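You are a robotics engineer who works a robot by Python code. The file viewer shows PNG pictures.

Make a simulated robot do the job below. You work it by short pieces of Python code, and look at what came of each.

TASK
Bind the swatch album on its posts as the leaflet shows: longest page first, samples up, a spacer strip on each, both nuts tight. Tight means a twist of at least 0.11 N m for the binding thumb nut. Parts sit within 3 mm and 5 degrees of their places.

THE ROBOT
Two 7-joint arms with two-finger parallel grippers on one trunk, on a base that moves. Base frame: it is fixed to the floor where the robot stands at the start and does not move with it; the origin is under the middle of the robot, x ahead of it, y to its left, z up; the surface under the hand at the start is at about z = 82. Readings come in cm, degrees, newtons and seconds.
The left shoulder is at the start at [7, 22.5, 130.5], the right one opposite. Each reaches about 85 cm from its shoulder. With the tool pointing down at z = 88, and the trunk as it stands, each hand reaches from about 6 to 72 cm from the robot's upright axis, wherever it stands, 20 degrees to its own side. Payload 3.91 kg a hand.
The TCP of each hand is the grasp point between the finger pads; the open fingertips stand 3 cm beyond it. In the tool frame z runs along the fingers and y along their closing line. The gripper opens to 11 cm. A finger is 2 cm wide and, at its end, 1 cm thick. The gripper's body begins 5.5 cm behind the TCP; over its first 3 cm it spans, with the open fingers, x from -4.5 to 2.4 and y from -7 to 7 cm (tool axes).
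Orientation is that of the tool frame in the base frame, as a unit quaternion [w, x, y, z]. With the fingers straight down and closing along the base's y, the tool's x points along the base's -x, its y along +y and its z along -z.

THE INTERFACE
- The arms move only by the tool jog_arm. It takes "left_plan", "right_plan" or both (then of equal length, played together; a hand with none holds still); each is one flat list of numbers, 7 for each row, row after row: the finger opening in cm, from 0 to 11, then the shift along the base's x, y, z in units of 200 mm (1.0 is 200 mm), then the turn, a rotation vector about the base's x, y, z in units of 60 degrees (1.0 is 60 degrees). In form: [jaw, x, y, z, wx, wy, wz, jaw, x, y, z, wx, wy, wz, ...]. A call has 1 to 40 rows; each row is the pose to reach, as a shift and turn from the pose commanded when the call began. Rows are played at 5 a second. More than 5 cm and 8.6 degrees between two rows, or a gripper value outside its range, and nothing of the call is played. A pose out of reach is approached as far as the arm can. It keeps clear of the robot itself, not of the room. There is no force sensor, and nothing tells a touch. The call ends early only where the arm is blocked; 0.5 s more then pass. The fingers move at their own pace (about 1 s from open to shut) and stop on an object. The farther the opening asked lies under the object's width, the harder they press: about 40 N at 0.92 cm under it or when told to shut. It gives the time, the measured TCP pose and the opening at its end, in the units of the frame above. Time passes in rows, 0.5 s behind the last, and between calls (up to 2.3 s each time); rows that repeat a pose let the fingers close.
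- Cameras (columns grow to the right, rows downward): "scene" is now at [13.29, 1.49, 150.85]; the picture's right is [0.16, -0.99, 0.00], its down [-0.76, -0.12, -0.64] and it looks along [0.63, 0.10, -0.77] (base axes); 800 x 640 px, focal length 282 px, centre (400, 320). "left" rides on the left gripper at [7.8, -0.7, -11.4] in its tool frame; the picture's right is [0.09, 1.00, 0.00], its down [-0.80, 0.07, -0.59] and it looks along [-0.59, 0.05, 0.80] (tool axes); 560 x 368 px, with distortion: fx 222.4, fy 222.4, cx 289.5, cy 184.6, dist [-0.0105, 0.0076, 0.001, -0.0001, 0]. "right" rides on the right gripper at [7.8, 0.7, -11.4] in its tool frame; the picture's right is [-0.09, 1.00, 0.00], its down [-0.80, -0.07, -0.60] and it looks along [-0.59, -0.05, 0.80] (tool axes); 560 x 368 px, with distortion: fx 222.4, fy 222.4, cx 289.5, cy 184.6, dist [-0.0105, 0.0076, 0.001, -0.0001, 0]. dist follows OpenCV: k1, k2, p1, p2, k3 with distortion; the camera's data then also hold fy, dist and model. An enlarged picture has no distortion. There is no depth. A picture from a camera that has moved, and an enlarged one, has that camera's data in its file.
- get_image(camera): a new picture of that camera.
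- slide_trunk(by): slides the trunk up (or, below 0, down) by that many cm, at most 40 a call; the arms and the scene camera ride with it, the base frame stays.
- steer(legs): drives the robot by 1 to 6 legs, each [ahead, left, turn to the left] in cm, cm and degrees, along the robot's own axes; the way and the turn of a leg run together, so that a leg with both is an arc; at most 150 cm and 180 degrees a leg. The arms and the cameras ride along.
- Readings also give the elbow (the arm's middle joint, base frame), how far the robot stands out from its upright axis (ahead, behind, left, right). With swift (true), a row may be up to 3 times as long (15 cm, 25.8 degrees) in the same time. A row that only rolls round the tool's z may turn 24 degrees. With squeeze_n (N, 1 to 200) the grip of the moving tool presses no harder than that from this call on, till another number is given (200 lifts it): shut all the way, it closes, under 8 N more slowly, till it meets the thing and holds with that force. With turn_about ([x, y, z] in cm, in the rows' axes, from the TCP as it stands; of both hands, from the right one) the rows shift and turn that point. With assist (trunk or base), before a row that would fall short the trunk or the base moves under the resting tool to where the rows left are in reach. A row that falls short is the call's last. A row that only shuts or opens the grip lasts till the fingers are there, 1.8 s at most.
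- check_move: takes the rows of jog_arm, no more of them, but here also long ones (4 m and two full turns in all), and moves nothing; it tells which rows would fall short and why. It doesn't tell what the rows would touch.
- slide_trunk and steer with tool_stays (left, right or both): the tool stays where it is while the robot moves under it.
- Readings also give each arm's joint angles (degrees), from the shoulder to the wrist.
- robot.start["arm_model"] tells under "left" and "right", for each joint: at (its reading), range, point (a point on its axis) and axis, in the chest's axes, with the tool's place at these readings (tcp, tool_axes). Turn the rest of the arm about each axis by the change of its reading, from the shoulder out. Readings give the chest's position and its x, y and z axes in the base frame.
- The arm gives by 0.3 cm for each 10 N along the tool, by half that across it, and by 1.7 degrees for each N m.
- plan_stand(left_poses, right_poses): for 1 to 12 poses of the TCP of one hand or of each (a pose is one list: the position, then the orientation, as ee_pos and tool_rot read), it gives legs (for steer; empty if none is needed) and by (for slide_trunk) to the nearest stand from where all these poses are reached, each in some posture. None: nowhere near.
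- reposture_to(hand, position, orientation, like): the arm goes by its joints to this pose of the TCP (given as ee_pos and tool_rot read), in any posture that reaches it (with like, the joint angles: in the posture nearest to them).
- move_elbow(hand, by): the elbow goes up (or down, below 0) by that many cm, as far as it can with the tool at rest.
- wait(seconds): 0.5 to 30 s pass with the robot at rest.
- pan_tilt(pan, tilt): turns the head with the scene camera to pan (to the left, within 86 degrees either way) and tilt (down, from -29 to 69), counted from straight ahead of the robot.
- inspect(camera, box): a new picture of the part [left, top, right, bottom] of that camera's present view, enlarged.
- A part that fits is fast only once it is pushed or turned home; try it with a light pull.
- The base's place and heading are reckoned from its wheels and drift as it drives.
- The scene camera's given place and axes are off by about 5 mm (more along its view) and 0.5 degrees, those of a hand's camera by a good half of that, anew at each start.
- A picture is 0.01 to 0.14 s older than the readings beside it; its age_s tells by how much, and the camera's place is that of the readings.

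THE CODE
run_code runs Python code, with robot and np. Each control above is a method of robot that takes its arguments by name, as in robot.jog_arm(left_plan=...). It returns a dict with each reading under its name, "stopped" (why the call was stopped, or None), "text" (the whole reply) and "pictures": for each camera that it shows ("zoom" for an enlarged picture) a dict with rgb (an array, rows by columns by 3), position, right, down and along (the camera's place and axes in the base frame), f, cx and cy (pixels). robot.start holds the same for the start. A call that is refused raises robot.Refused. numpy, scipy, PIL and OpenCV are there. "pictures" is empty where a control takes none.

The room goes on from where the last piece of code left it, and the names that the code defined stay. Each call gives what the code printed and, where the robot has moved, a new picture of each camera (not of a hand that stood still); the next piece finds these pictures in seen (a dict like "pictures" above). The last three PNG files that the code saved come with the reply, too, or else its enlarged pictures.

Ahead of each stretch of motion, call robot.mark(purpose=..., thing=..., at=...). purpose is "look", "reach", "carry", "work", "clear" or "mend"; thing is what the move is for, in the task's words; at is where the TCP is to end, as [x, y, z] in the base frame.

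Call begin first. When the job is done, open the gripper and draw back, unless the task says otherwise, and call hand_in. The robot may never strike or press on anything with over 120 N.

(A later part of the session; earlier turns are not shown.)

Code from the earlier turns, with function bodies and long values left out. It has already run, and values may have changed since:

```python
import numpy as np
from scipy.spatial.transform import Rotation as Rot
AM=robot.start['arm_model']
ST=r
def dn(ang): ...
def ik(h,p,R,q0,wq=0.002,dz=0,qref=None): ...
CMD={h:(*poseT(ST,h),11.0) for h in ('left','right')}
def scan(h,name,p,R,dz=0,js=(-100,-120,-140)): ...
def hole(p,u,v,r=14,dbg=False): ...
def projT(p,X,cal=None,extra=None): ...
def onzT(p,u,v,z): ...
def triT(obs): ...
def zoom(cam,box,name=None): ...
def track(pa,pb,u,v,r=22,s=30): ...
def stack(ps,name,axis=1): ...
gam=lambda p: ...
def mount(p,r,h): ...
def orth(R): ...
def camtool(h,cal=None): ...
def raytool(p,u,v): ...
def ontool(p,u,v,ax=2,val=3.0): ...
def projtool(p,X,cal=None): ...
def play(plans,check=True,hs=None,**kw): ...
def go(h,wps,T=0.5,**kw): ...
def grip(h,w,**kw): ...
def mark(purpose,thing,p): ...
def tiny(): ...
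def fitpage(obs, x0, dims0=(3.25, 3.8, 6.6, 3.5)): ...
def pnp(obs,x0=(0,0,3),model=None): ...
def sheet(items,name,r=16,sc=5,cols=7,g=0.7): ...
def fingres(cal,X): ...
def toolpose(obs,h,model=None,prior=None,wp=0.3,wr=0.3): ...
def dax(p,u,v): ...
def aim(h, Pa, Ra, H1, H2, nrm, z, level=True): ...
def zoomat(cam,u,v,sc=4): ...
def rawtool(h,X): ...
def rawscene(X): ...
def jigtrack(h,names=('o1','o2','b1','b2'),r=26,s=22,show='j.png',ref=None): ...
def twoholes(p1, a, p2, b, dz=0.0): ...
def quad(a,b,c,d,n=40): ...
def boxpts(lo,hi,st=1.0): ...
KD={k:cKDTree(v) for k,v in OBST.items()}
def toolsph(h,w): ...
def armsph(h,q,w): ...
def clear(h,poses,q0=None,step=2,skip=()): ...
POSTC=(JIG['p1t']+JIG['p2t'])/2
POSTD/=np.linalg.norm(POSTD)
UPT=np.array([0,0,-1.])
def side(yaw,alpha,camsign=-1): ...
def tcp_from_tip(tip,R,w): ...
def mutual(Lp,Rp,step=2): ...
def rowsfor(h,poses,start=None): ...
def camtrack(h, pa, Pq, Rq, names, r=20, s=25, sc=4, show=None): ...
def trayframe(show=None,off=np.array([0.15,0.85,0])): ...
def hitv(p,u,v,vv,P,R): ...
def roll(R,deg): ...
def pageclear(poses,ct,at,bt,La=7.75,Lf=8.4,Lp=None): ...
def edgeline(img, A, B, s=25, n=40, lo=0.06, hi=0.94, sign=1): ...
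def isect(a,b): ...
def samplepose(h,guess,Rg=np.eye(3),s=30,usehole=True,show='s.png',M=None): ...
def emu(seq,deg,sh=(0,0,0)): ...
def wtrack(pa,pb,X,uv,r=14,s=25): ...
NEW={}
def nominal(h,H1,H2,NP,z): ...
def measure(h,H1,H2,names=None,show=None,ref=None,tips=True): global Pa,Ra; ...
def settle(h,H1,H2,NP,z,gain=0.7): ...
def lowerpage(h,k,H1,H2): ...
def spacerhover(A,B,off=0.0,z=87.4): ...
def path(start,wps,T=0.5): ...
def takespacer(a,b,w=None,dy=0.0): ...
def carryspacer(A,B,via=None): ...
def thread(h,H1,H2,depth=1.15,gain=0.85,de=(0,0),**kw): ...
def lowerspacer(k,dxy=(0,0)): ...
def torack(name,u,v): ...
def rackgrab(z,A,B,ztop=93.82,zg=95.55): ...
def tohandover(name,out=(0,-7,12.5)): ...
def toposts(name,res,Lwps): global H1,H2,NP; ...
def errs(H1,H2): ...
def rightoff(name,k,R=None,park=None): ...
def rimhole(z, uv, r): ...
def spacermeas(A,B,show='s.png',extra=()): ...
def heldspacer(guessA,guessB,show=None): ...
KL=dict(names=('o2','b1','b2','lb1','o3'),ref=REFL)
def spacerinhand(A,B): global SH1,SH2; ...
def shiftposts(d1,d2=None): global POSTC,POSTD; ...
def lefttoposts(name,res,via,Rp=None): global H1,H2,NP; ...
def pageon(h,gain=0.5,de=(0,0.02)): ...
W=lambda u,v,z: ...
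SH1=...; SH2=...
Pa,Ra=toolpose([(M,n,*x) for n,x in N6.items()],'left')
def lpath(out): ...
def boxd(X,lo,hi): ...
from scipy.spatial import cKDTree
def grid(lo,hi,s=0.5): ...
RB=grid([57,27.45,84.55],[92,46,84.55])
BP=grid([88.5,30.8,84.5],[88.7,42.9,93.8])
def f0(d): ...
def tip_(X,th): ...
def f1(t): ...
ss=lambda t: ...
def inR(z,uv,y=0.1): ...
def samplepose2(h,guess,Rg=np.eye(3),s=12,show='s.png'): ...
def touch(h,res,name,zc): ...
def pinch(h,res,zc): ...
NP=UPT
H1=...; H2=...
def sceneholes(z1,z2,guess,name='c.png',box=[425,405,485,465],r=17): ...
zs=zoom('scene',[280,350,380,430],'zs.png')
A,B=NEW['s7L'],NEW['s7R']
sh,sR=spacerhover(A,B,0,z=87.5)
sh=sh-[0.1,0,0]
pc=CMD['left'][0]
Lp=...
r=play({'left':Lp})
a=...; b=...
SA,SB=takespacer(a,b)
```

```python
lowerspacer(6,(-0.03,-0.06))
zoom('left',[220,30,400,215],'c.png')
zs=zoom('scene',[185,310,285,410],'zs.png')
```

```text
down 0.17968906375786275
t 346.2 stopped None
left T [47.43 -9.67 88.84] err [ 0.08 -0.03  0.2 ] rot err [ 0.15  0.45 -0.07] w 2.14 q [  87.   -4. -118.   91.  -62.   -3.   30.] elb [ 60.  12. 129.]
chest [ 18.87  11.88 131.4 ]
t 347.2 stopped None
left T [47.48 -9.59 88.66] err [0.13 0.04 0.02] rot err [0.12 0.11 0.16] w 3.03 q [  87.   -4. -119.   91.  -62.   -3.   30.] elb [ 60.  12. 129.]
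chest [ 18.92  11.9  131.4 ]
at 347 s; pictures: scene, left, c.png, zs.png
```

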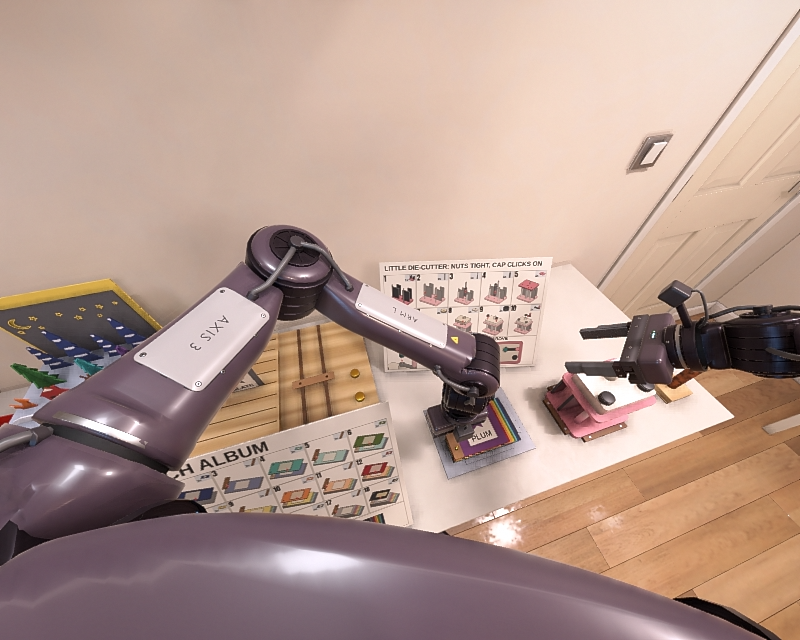

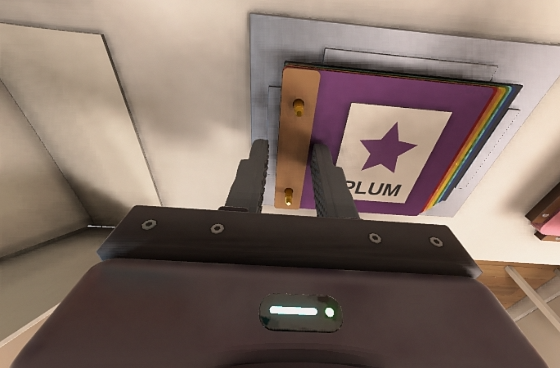

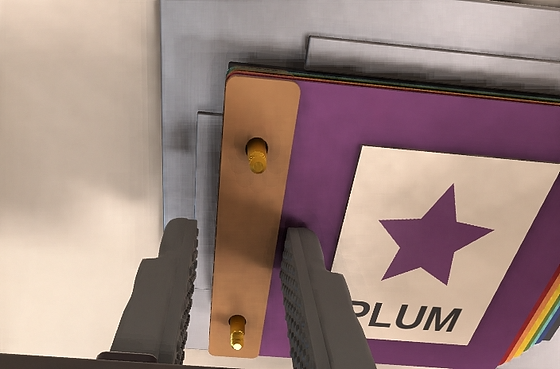

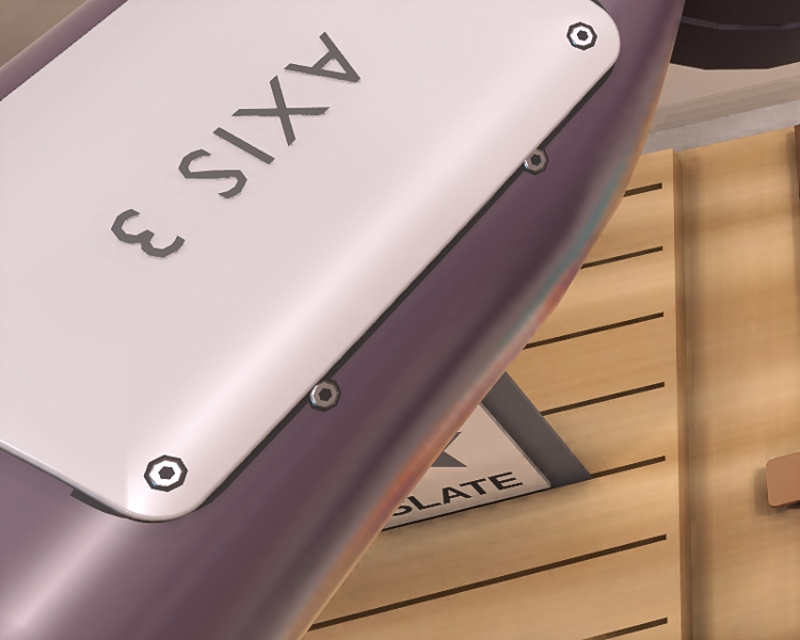

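```python
print(onzT(zs,591,478,84.55))
r=torack('grey page',73.8,35.8)
zl=zoom('left',[205,20,375,210],'zl.png')
```

```text
[73.7  30.81 84.55]
left 23 rows; ikerr 0.0 joint margin (5, 5) {'leaf1': (5.8, 'body', 6), 'rack': (4.1, 'finger', 22)} q end [ 106.   84. -120.  101.  -76.   -1.   42.]
t 353.0 stopped None
left T [74.02 35.78 98.55] err [ 0.22 -0.02 -0.05] rot err [-0.07  0.09 -0.01] w 2.4 q [ 109.   84. -123.  102.  -76.   -1.   43.] elb [ 53.  53. 132.]
chest [ 19.    12.14 131.37]
at 353 s; pictures: scene, left, zl.png
```

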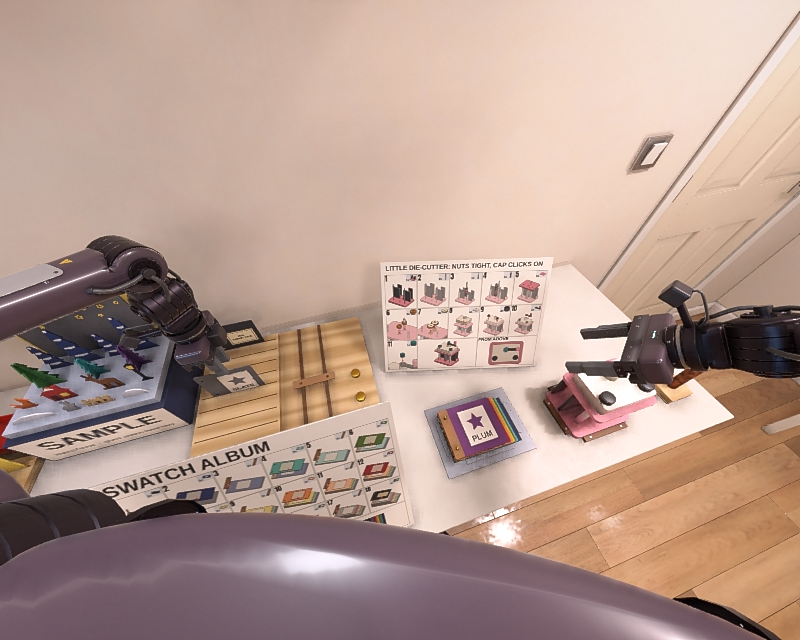

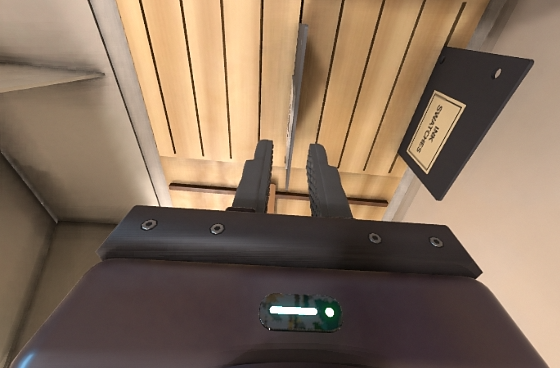

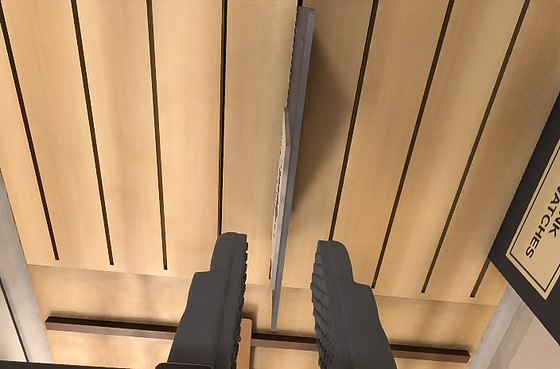

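```python
VB=zoom('left',[385,35,545,210],'vb.png')
mark('reach','grey page',CMD['left'][0]-[0,0,3.05])
rackgrab(zl,(311,9),(274,330))
KD['rack']=cKDTree(np.r_[RB,BP])
if ST['left_width']>0.04 : res=tohandover('grey page')
```

```text
edge [7.65 0.23 4.76] [-4.68  0.14  4.76] 0.17271012023691085 0.45122952762208723
t 354.4 stopped None
left T [74.16 35.86 95.65] err [0.22 0.06 0.1 ] rot err [0.17 0.15 0.04] w 2.4 q [ 105.   82. -124.  100.  -71.   -1.   42.] elb [ 53.  53. 132.]
chest [ 19.    12.16 131.37]
t 355.3 stopped None
left T [74.13 35.84 95.66] err [0.18 0.04 0.11] rot err [ 0.17  0.15 -0.13] w 0.07 q [ 105.   82. -124.  100.  -71.   -1.   42.] elb [ 53.  53. 132.]
chest [ 19.04  12.16 131.37]
left 18 rows; ikerr 0.0 joint margin (2, 5) {'diorama': (5.5, 'camera', 0)} q end [ 98.  37. -97.  78. -76.  50. 108.]
right 18 rows; ikerr 0.0 joint margin (16, 4) {} q end [ 113.   45. -111.  125.  -35.   -4.  -70.]
arm to arm (9.0, 'finger', 'finger', 17)
t 360.1 stopped None
left T [ 68.25  -1.22 113.86] err [ 0.18 -0.06  0.07] rot err [-0.08  0.19  0.25] w 0.06 q [ 104.   38. -106.   82.  -67.   55.  114.] elb [ 64.  34. 137.]
right T [ 59.38  -7.19 114.96] err [-0.1  -0.02  0.16] rot err [-0.3   0.26 -0.05] w 7.95 q [ 115.   45. -112.  126.  -35.   -4.  -69.] elb [ 25. -38. 140.]
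chest [ 19.12  12.09 131.35]
pose in tool [-0.31  0.3   8.26] deg [ 0.35  0.1  -0.3 ] res 0.2
inliers [np.float64(1.0), np.float64(1.0), np.float64(1.0), np.float64(1.0)]
pose in tool [-0.33  0.3   8.3 ] deg [ 0.31 -0.11 -0.3 ] res 0.5
at 360 s; pictures: scene, right, left, vb.png, s.png
```

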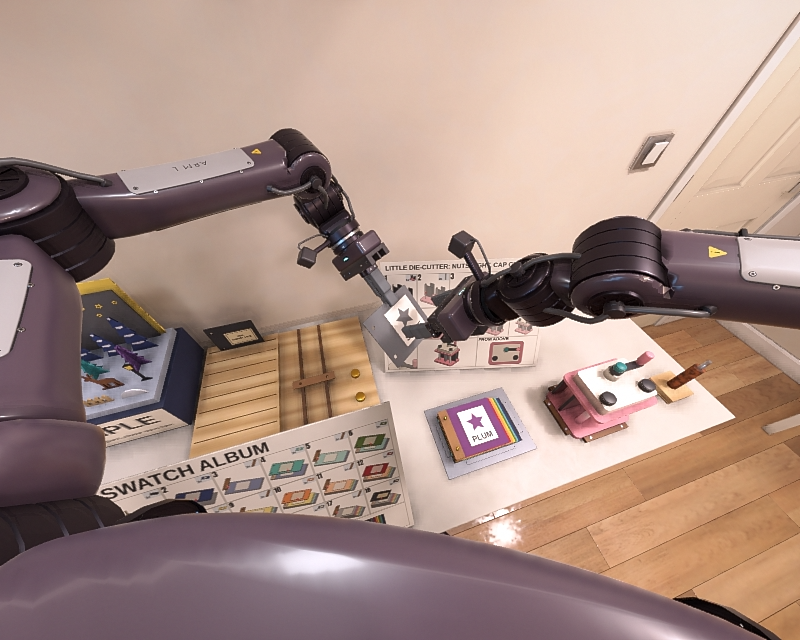

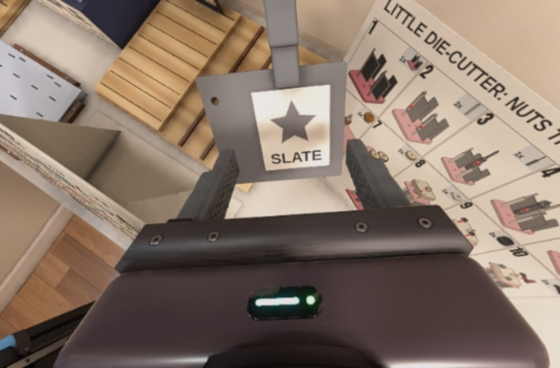

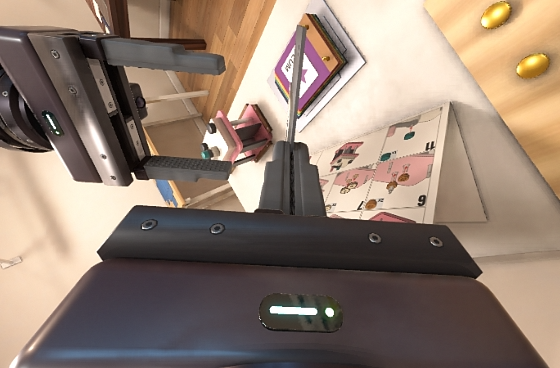

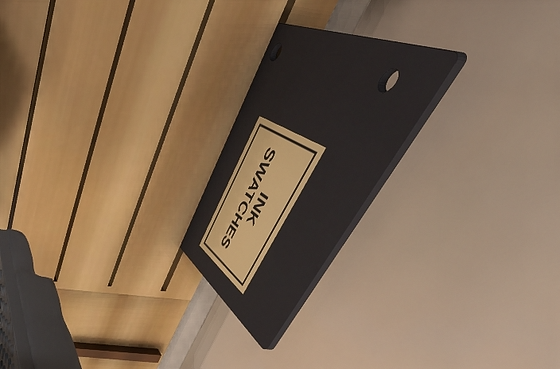

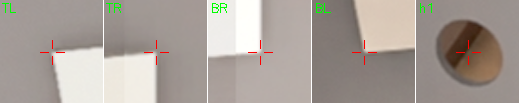

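```python
res=touch('right',res,'grey page',2.94)
```

```text
t 361.9 stopped None
right T [ 62.33  -5.41 110.84] err [-0.21 -0.08  0.06] rot err [-0.27  0.2  -0.31] w 7.59 q [ 108.   38. -113.  119.  -30.   -8.  -72.] elb [ 29. -37. 138.]
chest [ 19.15  12.1  131.35]
pose in tool [0.22 0.05 3.08] deg [ 0.2   0.01 -0.38] res 0.8
pose in tool [0.19 0.04 3.09] deg [ 0.1   0.51 -0.27] res 1.3
side strip 0 inliers [1.0, 1.0, 1.0, 1.0]
at 362 s; pictures: scene, right, s.png
```

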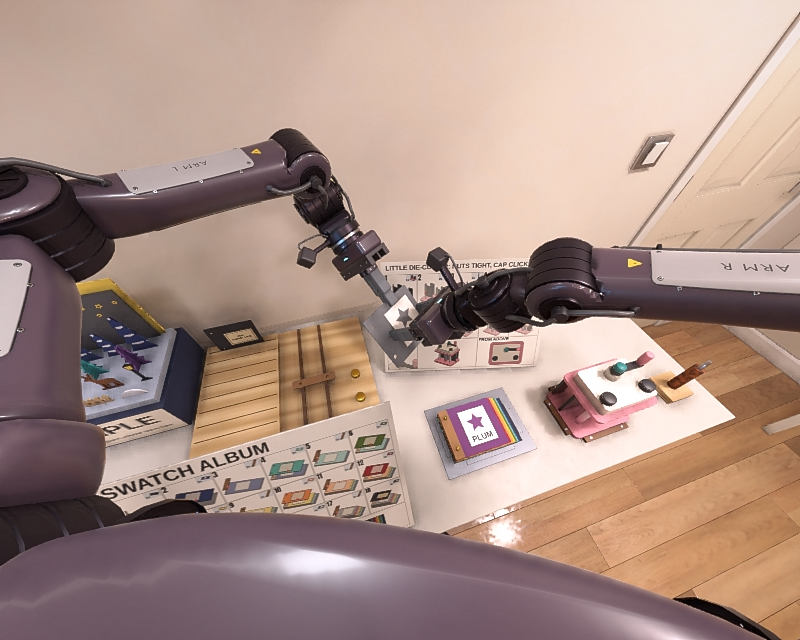

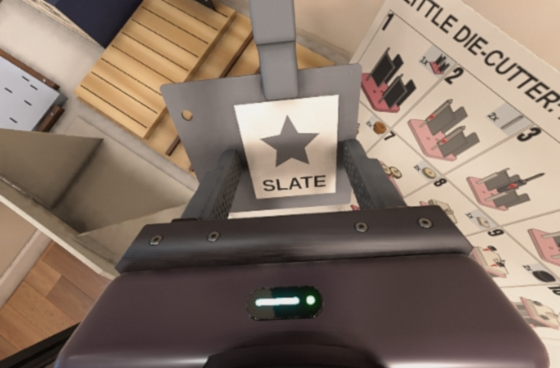

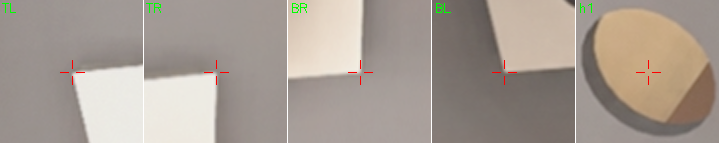

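```python
res=pinch('right',res,3.07)
```

```text
t 363.6 stopped None
right T [ 62.35  -5.44 110.87] err [-0.19 -0.12  0.09] rot err [-0.59  0.08 -0.06] w 6.53 q [ 108.   38. -113.  119.  -30.   -8.  -73.] elb [ 29. -37. 138.]
chest [ 19.14  12.11 131.35]
pose in tool [0.22 0.01 3.07] deg [-0.12  0.29 -0.02] res 0.8
pose in tool [0.19 0.   3.08] deg [-0.22  0.78  0.09] res 1.3
side strip 0 inliers [1.0, 1.0, 1.0, 0.8]
at 364 s; pictures: scene, right, s.png
```

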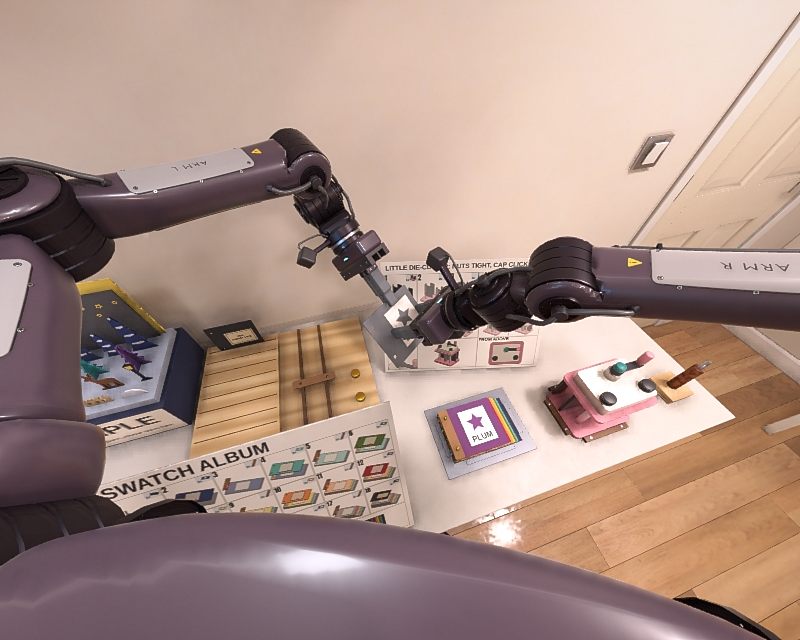

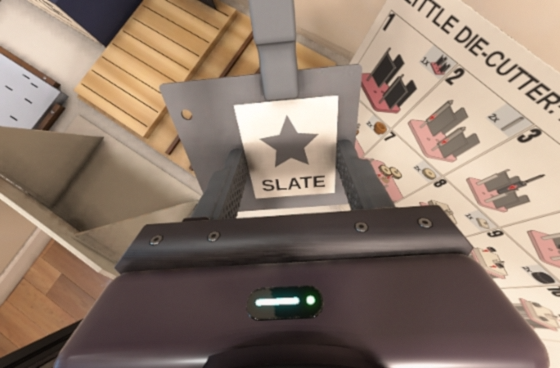

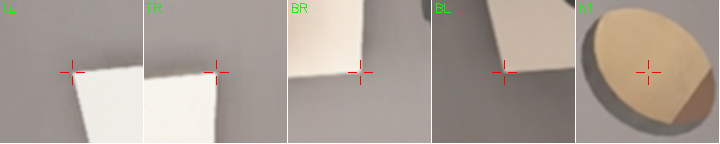

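```python
zs=zoom('scene',[280,350,380,430])
for n in ('s8L','s8R'):
    uv=projT(zs,NEW[n])[0];X=onzT(zs,*hole(zs,*uv,12),83.74);print(n,X,NEW[n]);NEW[n]=(NEW[n]+X)/2
A,B=NEW['s8L'],NEW['s8R'];sh,sR=spacerhover(A,B,0,z=87.5);sh=sh-[0.1,0,0];w=3.2
toposts('grey page',res,[([74,13,105],dn(100),w,16),(sh+[0,0,2.5],sR,w,16),(sh,sR,w,4)])
```

```text
s8L [71.72 22.25 83.74] [71.73 22.25 83.74]
s8R [71.66 15.26 83.74] [71.67 15.27 83.74]
t 364.7 stopped None
left T [ 68.2   -1.22 113.83] err [ 0.13 -0.07  0.04] rot err [0.04 0.19 0.1 ] w 1.57 q [ 104.   38. -106.   82.  -67.   54.  114.] elb [ 64.  34. 137.]
chest [ 19.14  12.11 131.35]
left 20 rows; ikerr 0.0 joint margin (9, 3) {} q end [  99.   47. -138.   97.  -48.    1.   74.]
right 22 rows; ikerr 0.0 joint margin (19, 3) {} q end [  98.   29. -128.  112.  -56.   -6.  -37.]
arm to arm (5.5, 'finger', 'finger', 0)
t 369.3 stopped None
left T [71.72 18.72 87.5 ] err [ 0.12 -0.04  0.  ] rot err [-0.09 -0.08  0.2 ] w 3.19 q [  91.   52. -124.   97.  -56.   -4.   70.] elb [ 63.  41. 130.]
right T [ 47.18 -16.33  90.99] err [-0.14 -0.13  0.07] rot err [-0.19  0.59  0.02] w 6.53 q [  96.   31. -125.  112.  -58.   -7.  -38.] elb [ 32. -36. 133.]
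chest [ 19.06  12.16 131.07]
pose in tool [0.23 0.   3.04] deg [0.22 0.26 0.11] res 0.3
inliers [np.float64(1.0), np.float64(0.85), np.float64(1.0), np.float64(1.0)]
pose in tool [0.22 0.01 3.07] deg [0.04 0.07 0.05] res 0.8
tool by jig [ 47.22 -16.11  91.06] minus cmd [-0.11  0.1   0.14] [-0.47  0.63  0.08] res 1.2
['o1', 'b1', 'b2'] holes minus posts [-0.03  0.1   0.82] [-0.04  0.1   0.89]
at 369 s; pictures: scene, right, left, j.png, tips.png
```

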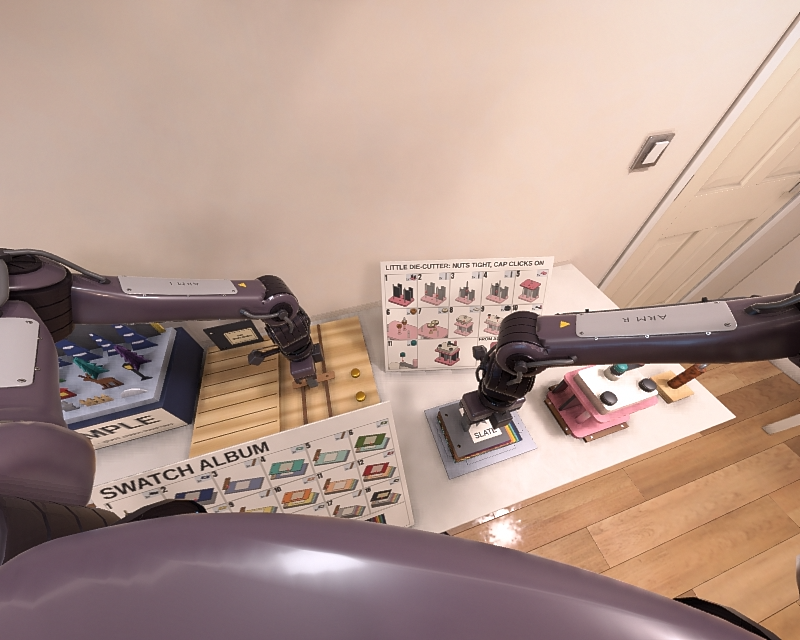

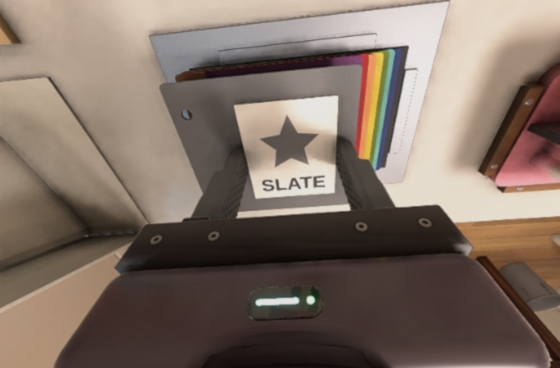

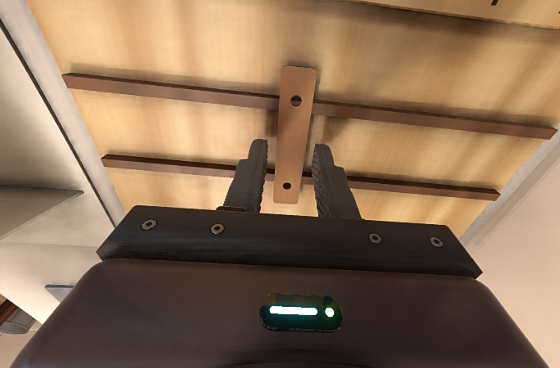

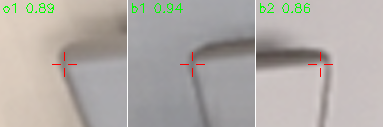

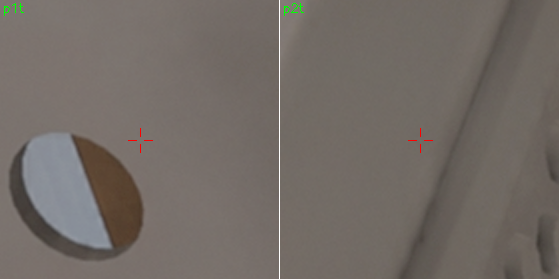

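```python
mark('carry','grey page',CMD['right'][0]-[0,0,1.8])
settle('right',H1,H2,NP,POSTC[2]+0.38,0.8);measure('right',H1,H2,show=None)
def holeguess(X,box=[425,405,485,465]):
    z=zoom('scene',box);return [tuple(projT(z,x)[0]) for x in X]
X=[Pa+Ra@H1,Pa+Ra@H2];zc=sceneholes(X[0][2],X[1][2],holeguess(X))
```

```text
step [-0.   -0.1  -0.53]
t 370.1 stopped None
right T [ 47.16 -16.36  90.57] err [-0.17 -0.06  0.19] rot err [-0.37  0.62  0.14] w 6.53 q [  96.   31. -126.  112.  -57.   -7.  -39.] elb [ 32. -35. 133.]
chest [ 19.06  12.18 131.07]
tool by jig [ 47.26 -16.24  90.44] minus cmd [-0.06  0.06  0.06] [-0.37  0.72  0.08] res 1.2
['o1', 'o2', 'b1', 'b2'] holes minus posts [ 0.04 -0.01  0.28] [ 0.02 -0.01  0.3 ]
hole [51.03 -9.73 87.36] 0.1u,0.1v px [[-15.0, -35.0], [-34.0, 11.0]]
hole [44.03 -9.6  87.38] 0.1u,0.1v px [[-17.0, -40.0], [-36.0, 13.0]]
at 370 s; pictures: scene, right, tips.png, c.png
```

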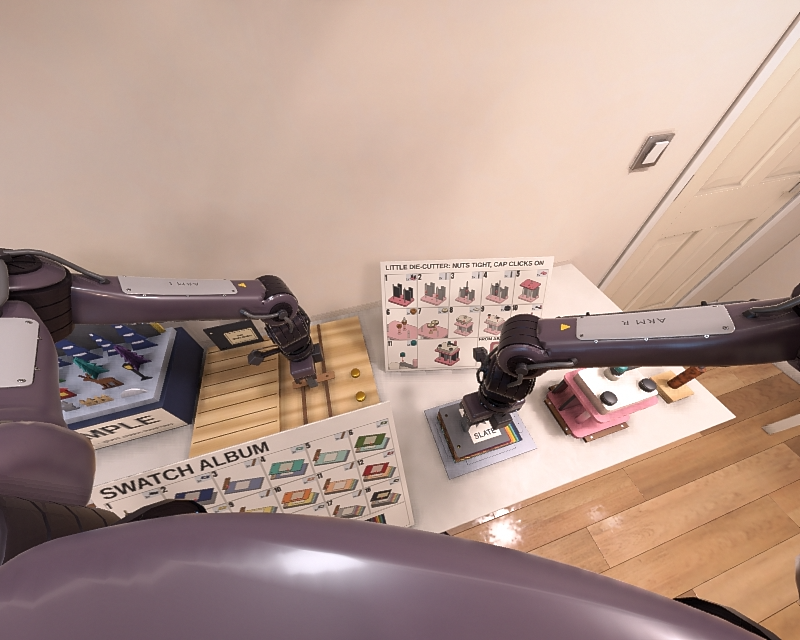

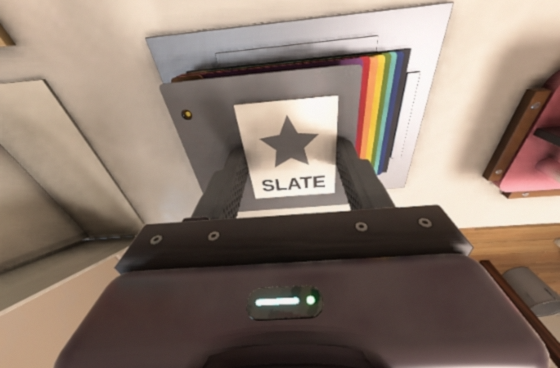

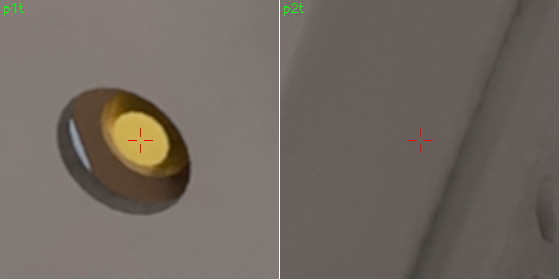

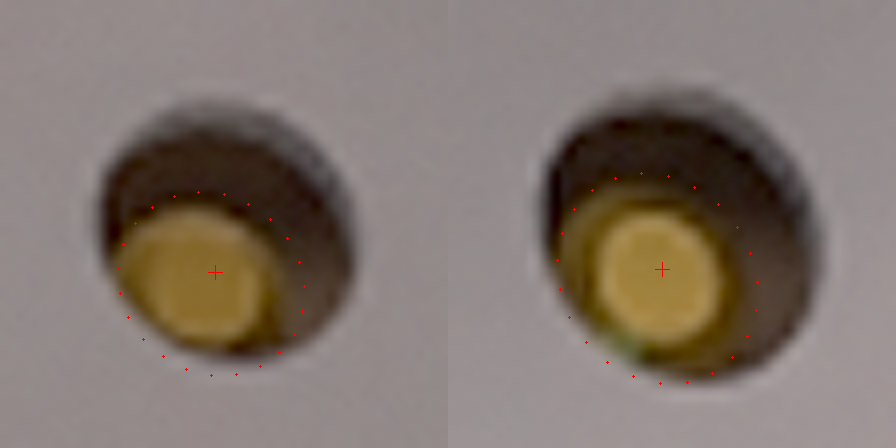

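```python
thread('right',H1,H2,depth=0.85,gain=0.6,de=(0,-0.01));zoom('scene',[420,390,520,470],'c.png');
```

```text
t 371.3 stopped None
right T [ 47.25 -16.2   89.16] err [-0.06  0.09 -0.08] rot err [-0.25  0.61  0.14] w 6.53 q [  94.   31. -126.  110.  -56.   -8.  -39.] elb [ 33. -35. 132.]
chest [ 19.05  12.17 131.07]
tool by jig [ 47.19 -16.21  89.27] minus cmd [-0.12  0.08  0.03] [-0.52  0.65  0.08] res 0.8
['o1', 'b1', 'b2'] holes minus posts [-0.03  0.02 -0.9 ] [-0.05  0.02 -0.88]
at 371 s; pictures: scene, right, tips.png, c.png
```

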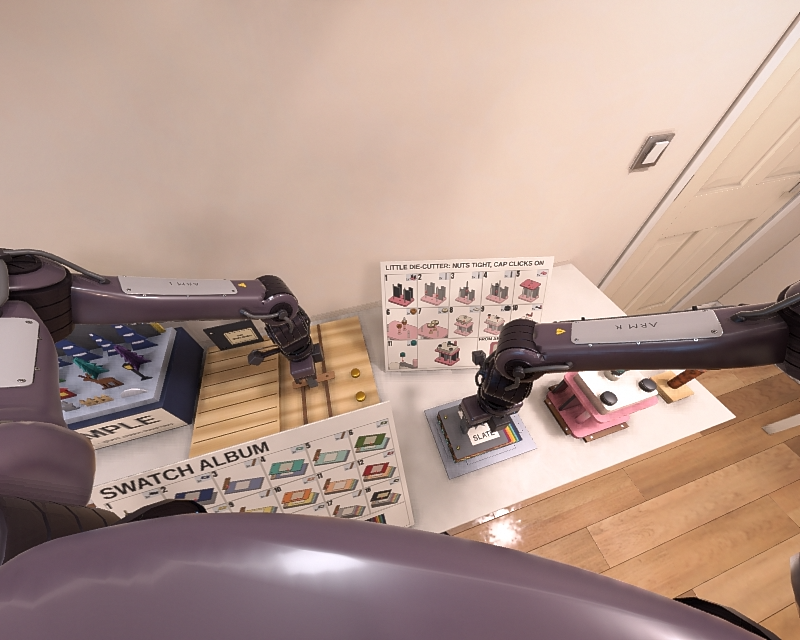

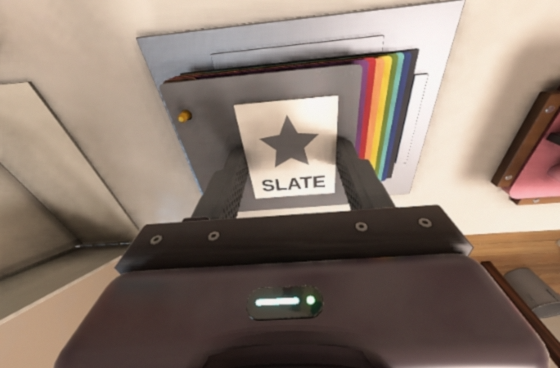

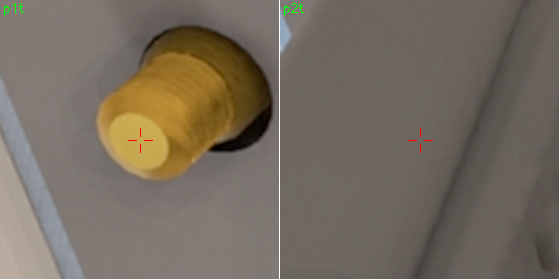

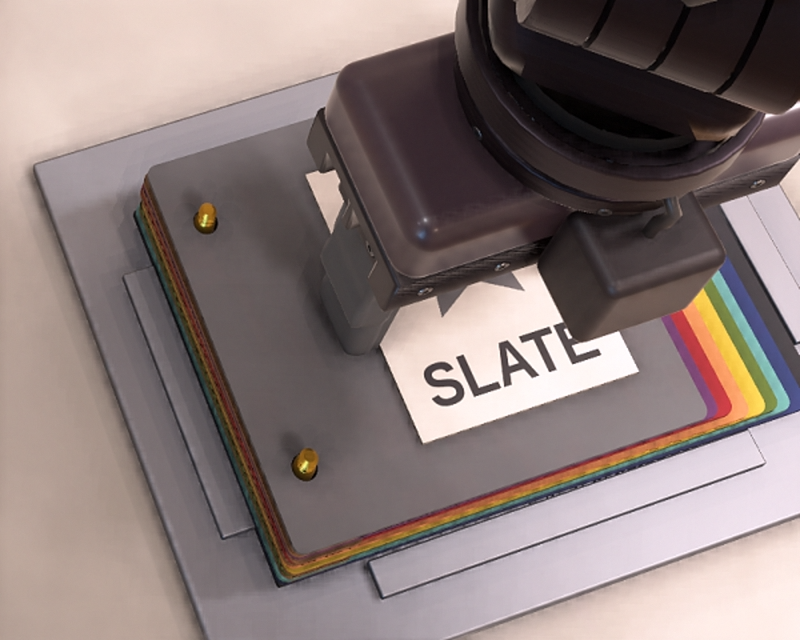

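```python
print(AM['right']['range'])
# cover model: origin midway between the holes, a toward the hole end, b toward the top edge, n label side
def coverframe(theta):  # at the posts, free end raised by theta
    b=POSTD.copy();a0=np.cross([0,0,1.],b);Q=Rot.from_rotvec(-b*np.radians(theta)).as_matrix();return Q@a0,b,Q@np.array([0,0,1.])
def rightgrip(O,a,b,n,phi,ov=1.6):
    z=b*np.cos(np.radians(phi))+a*np.sin(np.radians(phi));x=np.cross(n,z)
    tip=O-a*10.8-b*5.5+a*(1.35+ov*np.sin(np.radians(phi))*0.5)+b*ov
    return tip-3*z,np.c_[x,n,z]
a,b,n=coverframe(10);print(a,b,n)
for phi in (15,30,45):
    p,R=rightgrip(np.r_[POSTC[:2],86.6],a,b,n,phi);print(phi,p)
    scan('right','place',p,R,js=(-40,-70,-100,-130))
zt=zoom('scene',[400,400,620,560],'c.png')
```

```text
[[-66.0, 170.0], [-23.0, 147.0], [-147.0, 147.0], [2.0, 144.0], [-84.0, 84.0], [-115.0, 115.0], [-172.0, 172.0]]
[ 0.01  0.98 -0.17] [ 1.   -0.01  0.  ] [0.   0.17 0.98]
15 [ 40.6  -19.38  88.34]
right place dz 0
     [-28.  56. -40. 102.  26.  35. 113.] elb [ -2. -30. 114.] err 0.0
     [ -7.  62. -70. 100.  46.  30. 124.] elb [  2. -34. 115.] err 0.0
     [  16.   62. -100.   98.   61.   24.  131.] elb [  7. -36. 116.] err 0.0
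     [  37.   57. -130.   95.   76.   14.  137.] elb [ 13. -37. 116.] err 0.0
30 [ 40.89 -19.9   88.43]
right place dz 0
     [-21.  62. -40. 100.  11.  41. 114.] elb [ -0. -33. 116.] err 0.0
     [  0.  67. -70.  99.  31.  39. 125.] elb [  4. -36. 118.] err 0.0
     [  23.   67. -100.   97.   46.   35.  133.] elb [  7. -37. 119.] err 0.0
     [  44.   62. -130.   94.   62.   28.  141.] elb [ 12. -39. 119.] err 0.0
45 [ 41.36 -20.36  88.51]
right place dz 0
     [-10.  63. -40.  95. -12.  49. 107.] elb [  2. -34. 116.] err 0.0
     [ 10.  69. -70.  95.  11.  49. 121.] elb [  5. -37. 119.] err 0.0
     [  32.   69. -100.   94.   28.   47.  131.] elb [  8. -38. 120.] err 0.0
     [  52.   63. -130.   91.   48.   42.  142.] elb [ 13. -39. 121.] err 0.0
at 371 s; pictures: c.png
```

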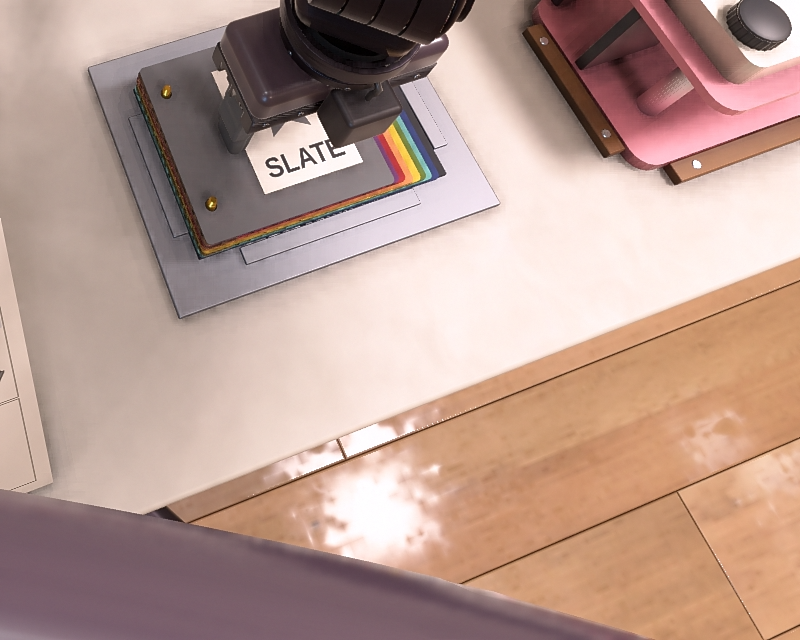

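```python
for n_,uv,z_ in [('edge',(150,510),82),('edge',(790,260),82),('plate NL',(178,317),82.3),('plate NR',(499,204),82.3),('cutter',(606,156),83),('cutter',(676,182),83),('cutter',(525,28),83),('stop',(420,203),82.7)]:
    print(n_,onzT(zt,*uv,z_))
def pframe(psi,tau,rho):
    b=np.array([np.cos(np.radians(psi))*np.cos(np.radians(tau)),np.sin(np.radians(psi))*np.cos(np.radians(tau)),np.sin(np.radians(tau))])
    a0=np.cross([0,0,1.],b);a0/=np.linalg.norm(a0);a=Rot.from_rotvec(-b*np.radians(rho)).apply(a0);return a,b,np.cross(b,a)
def leftgrip(O,a,b,n,s=5.0,ov=1.3): return O-a*s+b*(5.5-ov+3),np.c_[a,-n,-b]
qL0=np.array([104,38,-106,82,-67,55,114.]);qR0=np.array([20,60,-95,98,40,35,130.])
rl=np.array(AM['left']['range']);rr=np.array(AM['right']['range'])
out=[]
for O in ([52,0,112],[56,-2,110],[50,-6,110],[55,-8,112],[48,-4,116]):
  for psi in (35,50,65,80):
    for tau in (15,30,45):
      for rho in (10,30):
        a,b,n=pframe(psi,tau,rho);O_=np.array(O,float)
        pl,Rl=leftgrip(O_,a,b,n);pr,Rr_=rightgrip(O_,a,b,n,30)
        ql,el=ik('left',pl,Rl,qL0,wq=0.004);qr,er=ik('right',pr,Rr_,qR0,wq=0.004)
        if el>0.3 or er>0.3: continue
        ml=np.minimum(ql-rl[:,0],rl[:,1]-ql).min();mr=np.minimum(qr-rr[:,0],rr[:,1]-qr).min()
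        S=np.r_[armsph('left',ql,0),armsph('right',qr,3)];d=min((t.query(S[:,:3])[0]-S[:,3]).min() for t in KD.values())
        cost=np.linalg.norm(ql-qL0)+np.linalg.norm(qr-qR0)
        out.append((min(ml,25)+min(mr,25)+3*min(d,7)-cost*0.15,O,psi,tau,rho,round(ml),round(mr),round(d,1),np.round(ql),np.round(qr)))
out.sort(key=lambda t:-t[0])
for o in out[:12]: print(round(o[0]),*o[1:])
tiny()
```

```text
edge [31.63 -0.9  82.  ]
edge [ 31.07 -43.18  82.  ]
plate NL [39.6  -6.04 82.3 ]
plate NR [ 39.25 -27.96  82.3 ]
cutter [ 39.58 -35.89  83.  ]
cutter [ 36.9  -39.05  83.  ]
cutter [ 48.57 -36.24  83.  ]
stop [ 40.77 -23.06  82.7 ]
59 [52, 0, 112] 35 30 30 33 28 8.2 [ 98.  52. -97. 104. -51.  57. 105.] [ 49.  71. -87. 116.  16.  50. 114.]
57 [52, 0, 112] 35 15 10 35 33 7.9 [ 83.  52. -91.  95. -49.  66. 117.] [ 54.  67. -87. 111.   8.  51. 136.]
56 [56, -2, 110] 35 15 30 37 31 11.4 [ 88.  46. -98.  85. -47.  71.  95.] [ 61.  69. -86. 113.  -2.  43. 120.]
56 [55, -8, 112] 35 15 30 38 35 10.0 [ 86.  38. -92.  81. -46.  67. 101.] [ 62.  74. -82. 109.  -3.  52. 123.]
56 [56, -2, 110] 35 30 30 31 39 5.4 [  98.   45. -100.   91.  -53.   60.   98.] [ 54.  63. -91. 105.  19.  53. 118.]
55 [50, -6, 110] 35 15 30 44 27 9.6 [ 81.  45. -90.  95. -40.  60. 106.] [ 52.  81. -78. 117.  -2.  51. 118.]
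55 [48, -4, 116] 35 15 10 41 27 10.1 [ 81.  50. -83. 102. -43.  59. 130.] [ 49.  79. -78. 117.   8.  57. 141.]
55 [48, -4, 116] 35 30 30 36 22 10.6 [ 97.  48. -89. 108. -48.  53. 117.] [ 44.  83. -78. 122.  18.  56. 120.]
54 [52, 0, 112] 50 30 30 28 43 7.4 [ 97.  65. -96. 116. -41.  45. 120.] [ 63.  59. -96. 101.  16.  64. 123.]
54 [55, -8, 112] 35 30 30 33 42 4.9 [ 97.  36. -96.  86. -51.  59. 104.] [ 54.  69. -87. 102.  21.  60. 125.]
53 [56, -2, 110] 35 15 10 30 32 5.3 [ 85.  43. -96.  81. -54.  71. 108.] [ 57.  60. -90. 100.  11.  55. 140.]
52 [48, -4, 116] 35 30 10 33 30 5.0 [ 94.  47. -87. 105. -51.  52. 133.] [ 44.  70. -83. 109.  28.  65. 142.]
at 371 s; pictures: t.png
```

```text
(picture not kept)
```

```python
park=np.array([50,-28,108.]);mark('clear','grey page',park);grip('right',7.6);pc=CMD['right'][0]
Rp=path(CMD['right'],[(pc+[0,0,5.5],None,7.6,10),(park,dn(-85),4,18,35)]);clear('right',Rp,skip=('posts',));play({'right':Rp})
zoom('scene',[420,390,520,470],'c.png')
a,b,ex=spacermeas(NEW['s8L'],NEW['s8R'])
```

```text
t 372.3 stopped None
right T [ 47.21 -16.16  89.16] err [-0.1   0.13 -0.08] rot err [-0.37  0.62  0.14] w 7.63 q [  94.   31. -126.  111.  -56.   -8.  -39.] elb [ 33. -35. 132.]
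chest [ 19.05  12.17 131.07]
right 18 rows; ikerr 0.0 joint margin (4, 5) {} q end [ 112.   48. -112.  108.  -80.   12.   27.]
t 376.5 stopped None
right T [ 49.75 -28.15 107.97] err [-0.25 -0.15 -0.03] rot err [0.24 0.08 0.15] w 4.02 q [ 120.   47. -122.  110.  -74.   16.   28.] elb [ 23. -38. 141.]
chest [ 19.01  12.09 131.47]
holes in tool [3.57 0.07 3.67] [-3.43  0.05  3.67] []
at 376 s; pictures: scene, right, c.png, s.png
```

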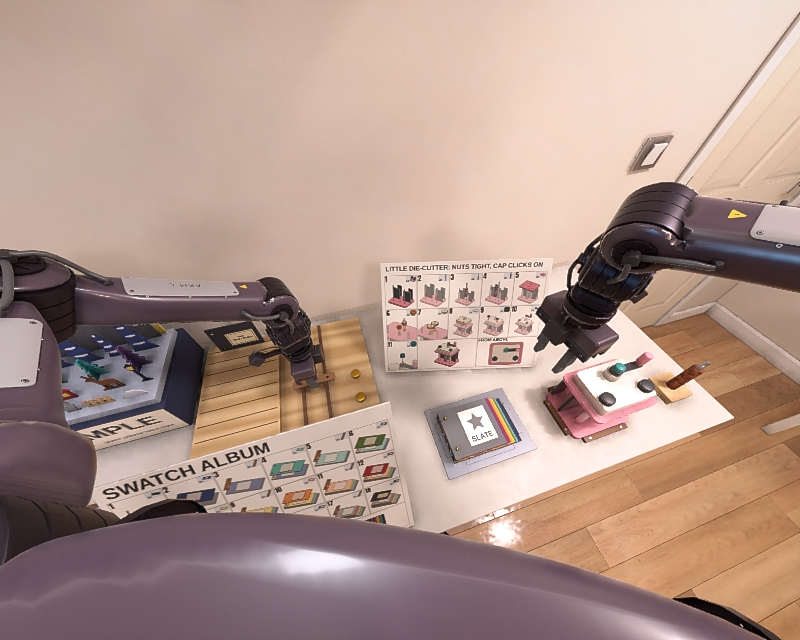

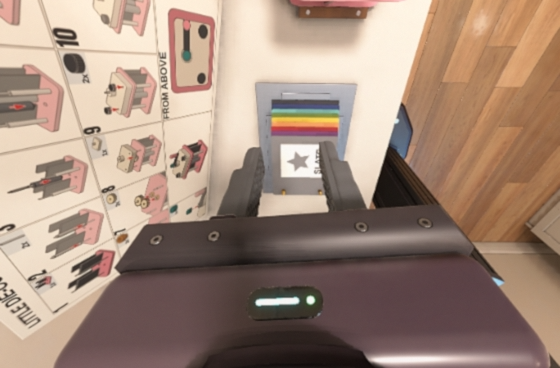

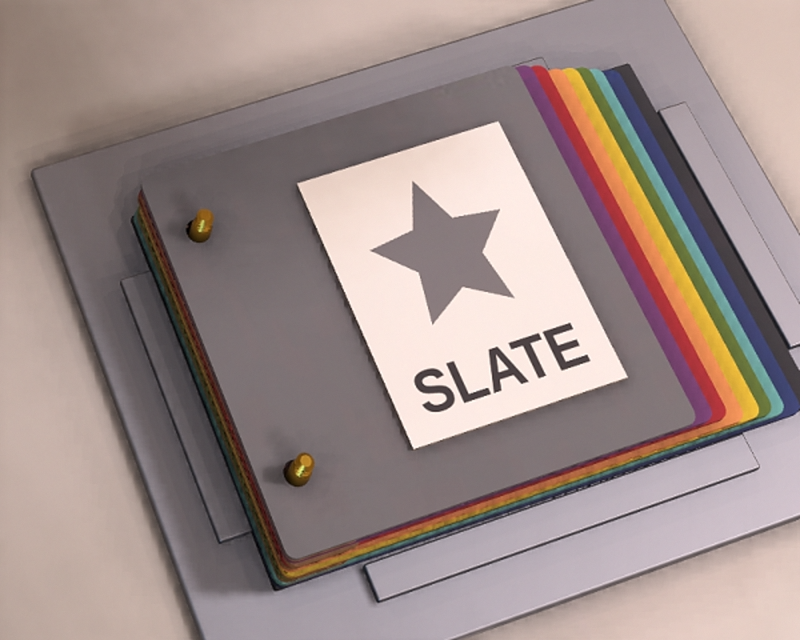

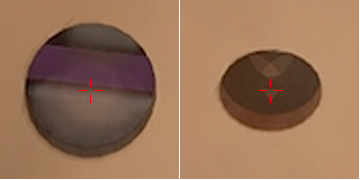

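```python
pc,Rc,w0=CMD['left'];g=pc+Rc@np.array([0,0.05,3.67-2.66]);mark('reach','spacer strip',g)
go('left',[(g,None,None,2.5)],T=0.3);grip('left',0,squeeze_n=15)
SA,SB=heldspacer([3.57,0,2.62],[-3.43,0,2.62],show='s.png')
if 2.0<ST['left_width']<2.3 and SA[2]<2.8: carryspacer(SA,SB,via=[([69,5,97],dn(55),0,20),([56,-9,97],dn(12),0,20)])
```

```text
t 377.5 stopped None
left T [71.83 18.68 86.62] err [ 0.18 -0.07  0.13] rot err [-0.09 -0.08  0.2 ] w 3.19 q [  89.   51. -125.   95.  -54.   -4.   69.] elb [ 63.  40. 130.]
chest [ 19.    12.08 131.47]
t 379.4 stopped None
left T [71.71 18.68 86.42] err [ 0.06 -0.08 -0.07] rot err [-0.16  0.01  0.2 ] w 2.11 q [  88.   51. -125.   94.  -54.   -4.   69.] elb [ 63.  40. 130.]
chest [ 18.99  12.1  131.47]
held 2.11 [ 3.59 -0.02  2.65] [-3.41 -0.02  2.65]
left 22 rows; ikerr 0.0 joint margin (18, 2) {} q end [  92.   -5. -120.   93.  -59.    0.   33.]
t 384.9 stopped None
left T [47.41 -9.5  90.56] err [ 0.05  0.07 -0.  ] rot err [0.14 0.33 0.13] w 2.11 q [  92.   -5. -120.   94.  -60.    0.   34.] elb [ 60.  12. 132.]
chest [ 19.02  11.89 131.37]
held 2.11 [ 3.57 -0.01  2.67] [-3.43 -0.01  2.67]
tool by jig [47.46 -9.44 90.44] minus cmd [ 0.1   0.13 -0.12] [0.17 0.39 0.1 ] res 1.0
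['o2', 'b1', 'b2', 'lb1', 'o3'] holes minus posts [-0.01  0.19  0.66] [-0.03  0.18  0.71]
at 385 s; pictures: scene, left, s.png, j.png, tips.png
```

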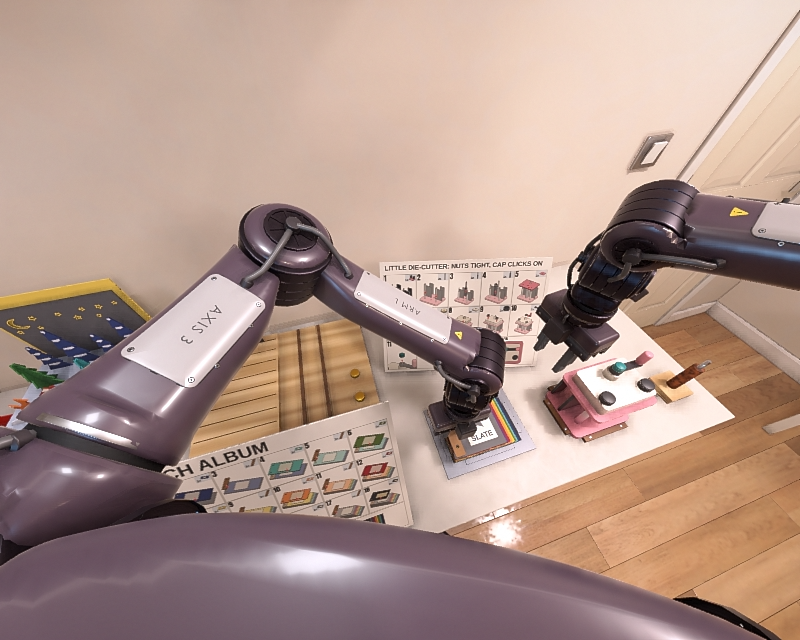

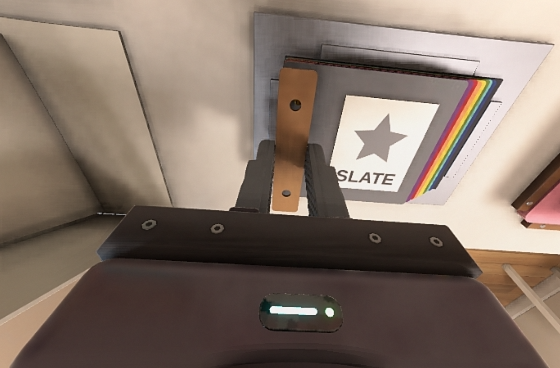

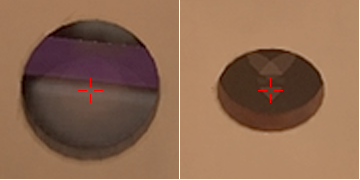

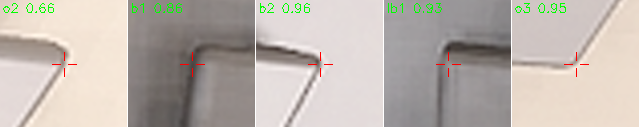

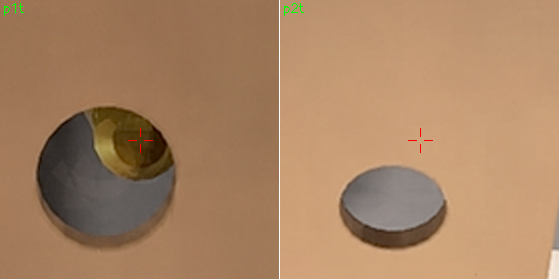

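```python
mark('carry','spacer strip',CMD['left'][0]-[0,0.18,1.3])
settle('left',SH1,SH2,UPT,POSTC[2]+0.42,0.8);measure('left',SH1,SH2,**KL)
```

```text
step [ 0.   -0.14 -0.27]
t 385.5 stopped None
left T [47.43 -9.73 90.28] err [ 0.07 -0.01 -0.01] rot err [0.24 0.19 0.09] w 2.11 q [  92.   -6. -120.   93.  -60.    0.   34.] elb [ 59.  12. 131.]
chest [ 19.    11.87 131.37]
tool by jig [47.48 -9.71 90.26] minus cmd [ 0.12  0.01 -0.03] [0.31 0.15 0.15] res 0.7
['o2', 'b1', 'b2', 'lb1'] holes minus posts [ 0.03 -0.08  0.51] [ 0.02 -0.09  0.5 ]
at 386 s; pictures: scene, left, tips.png
```

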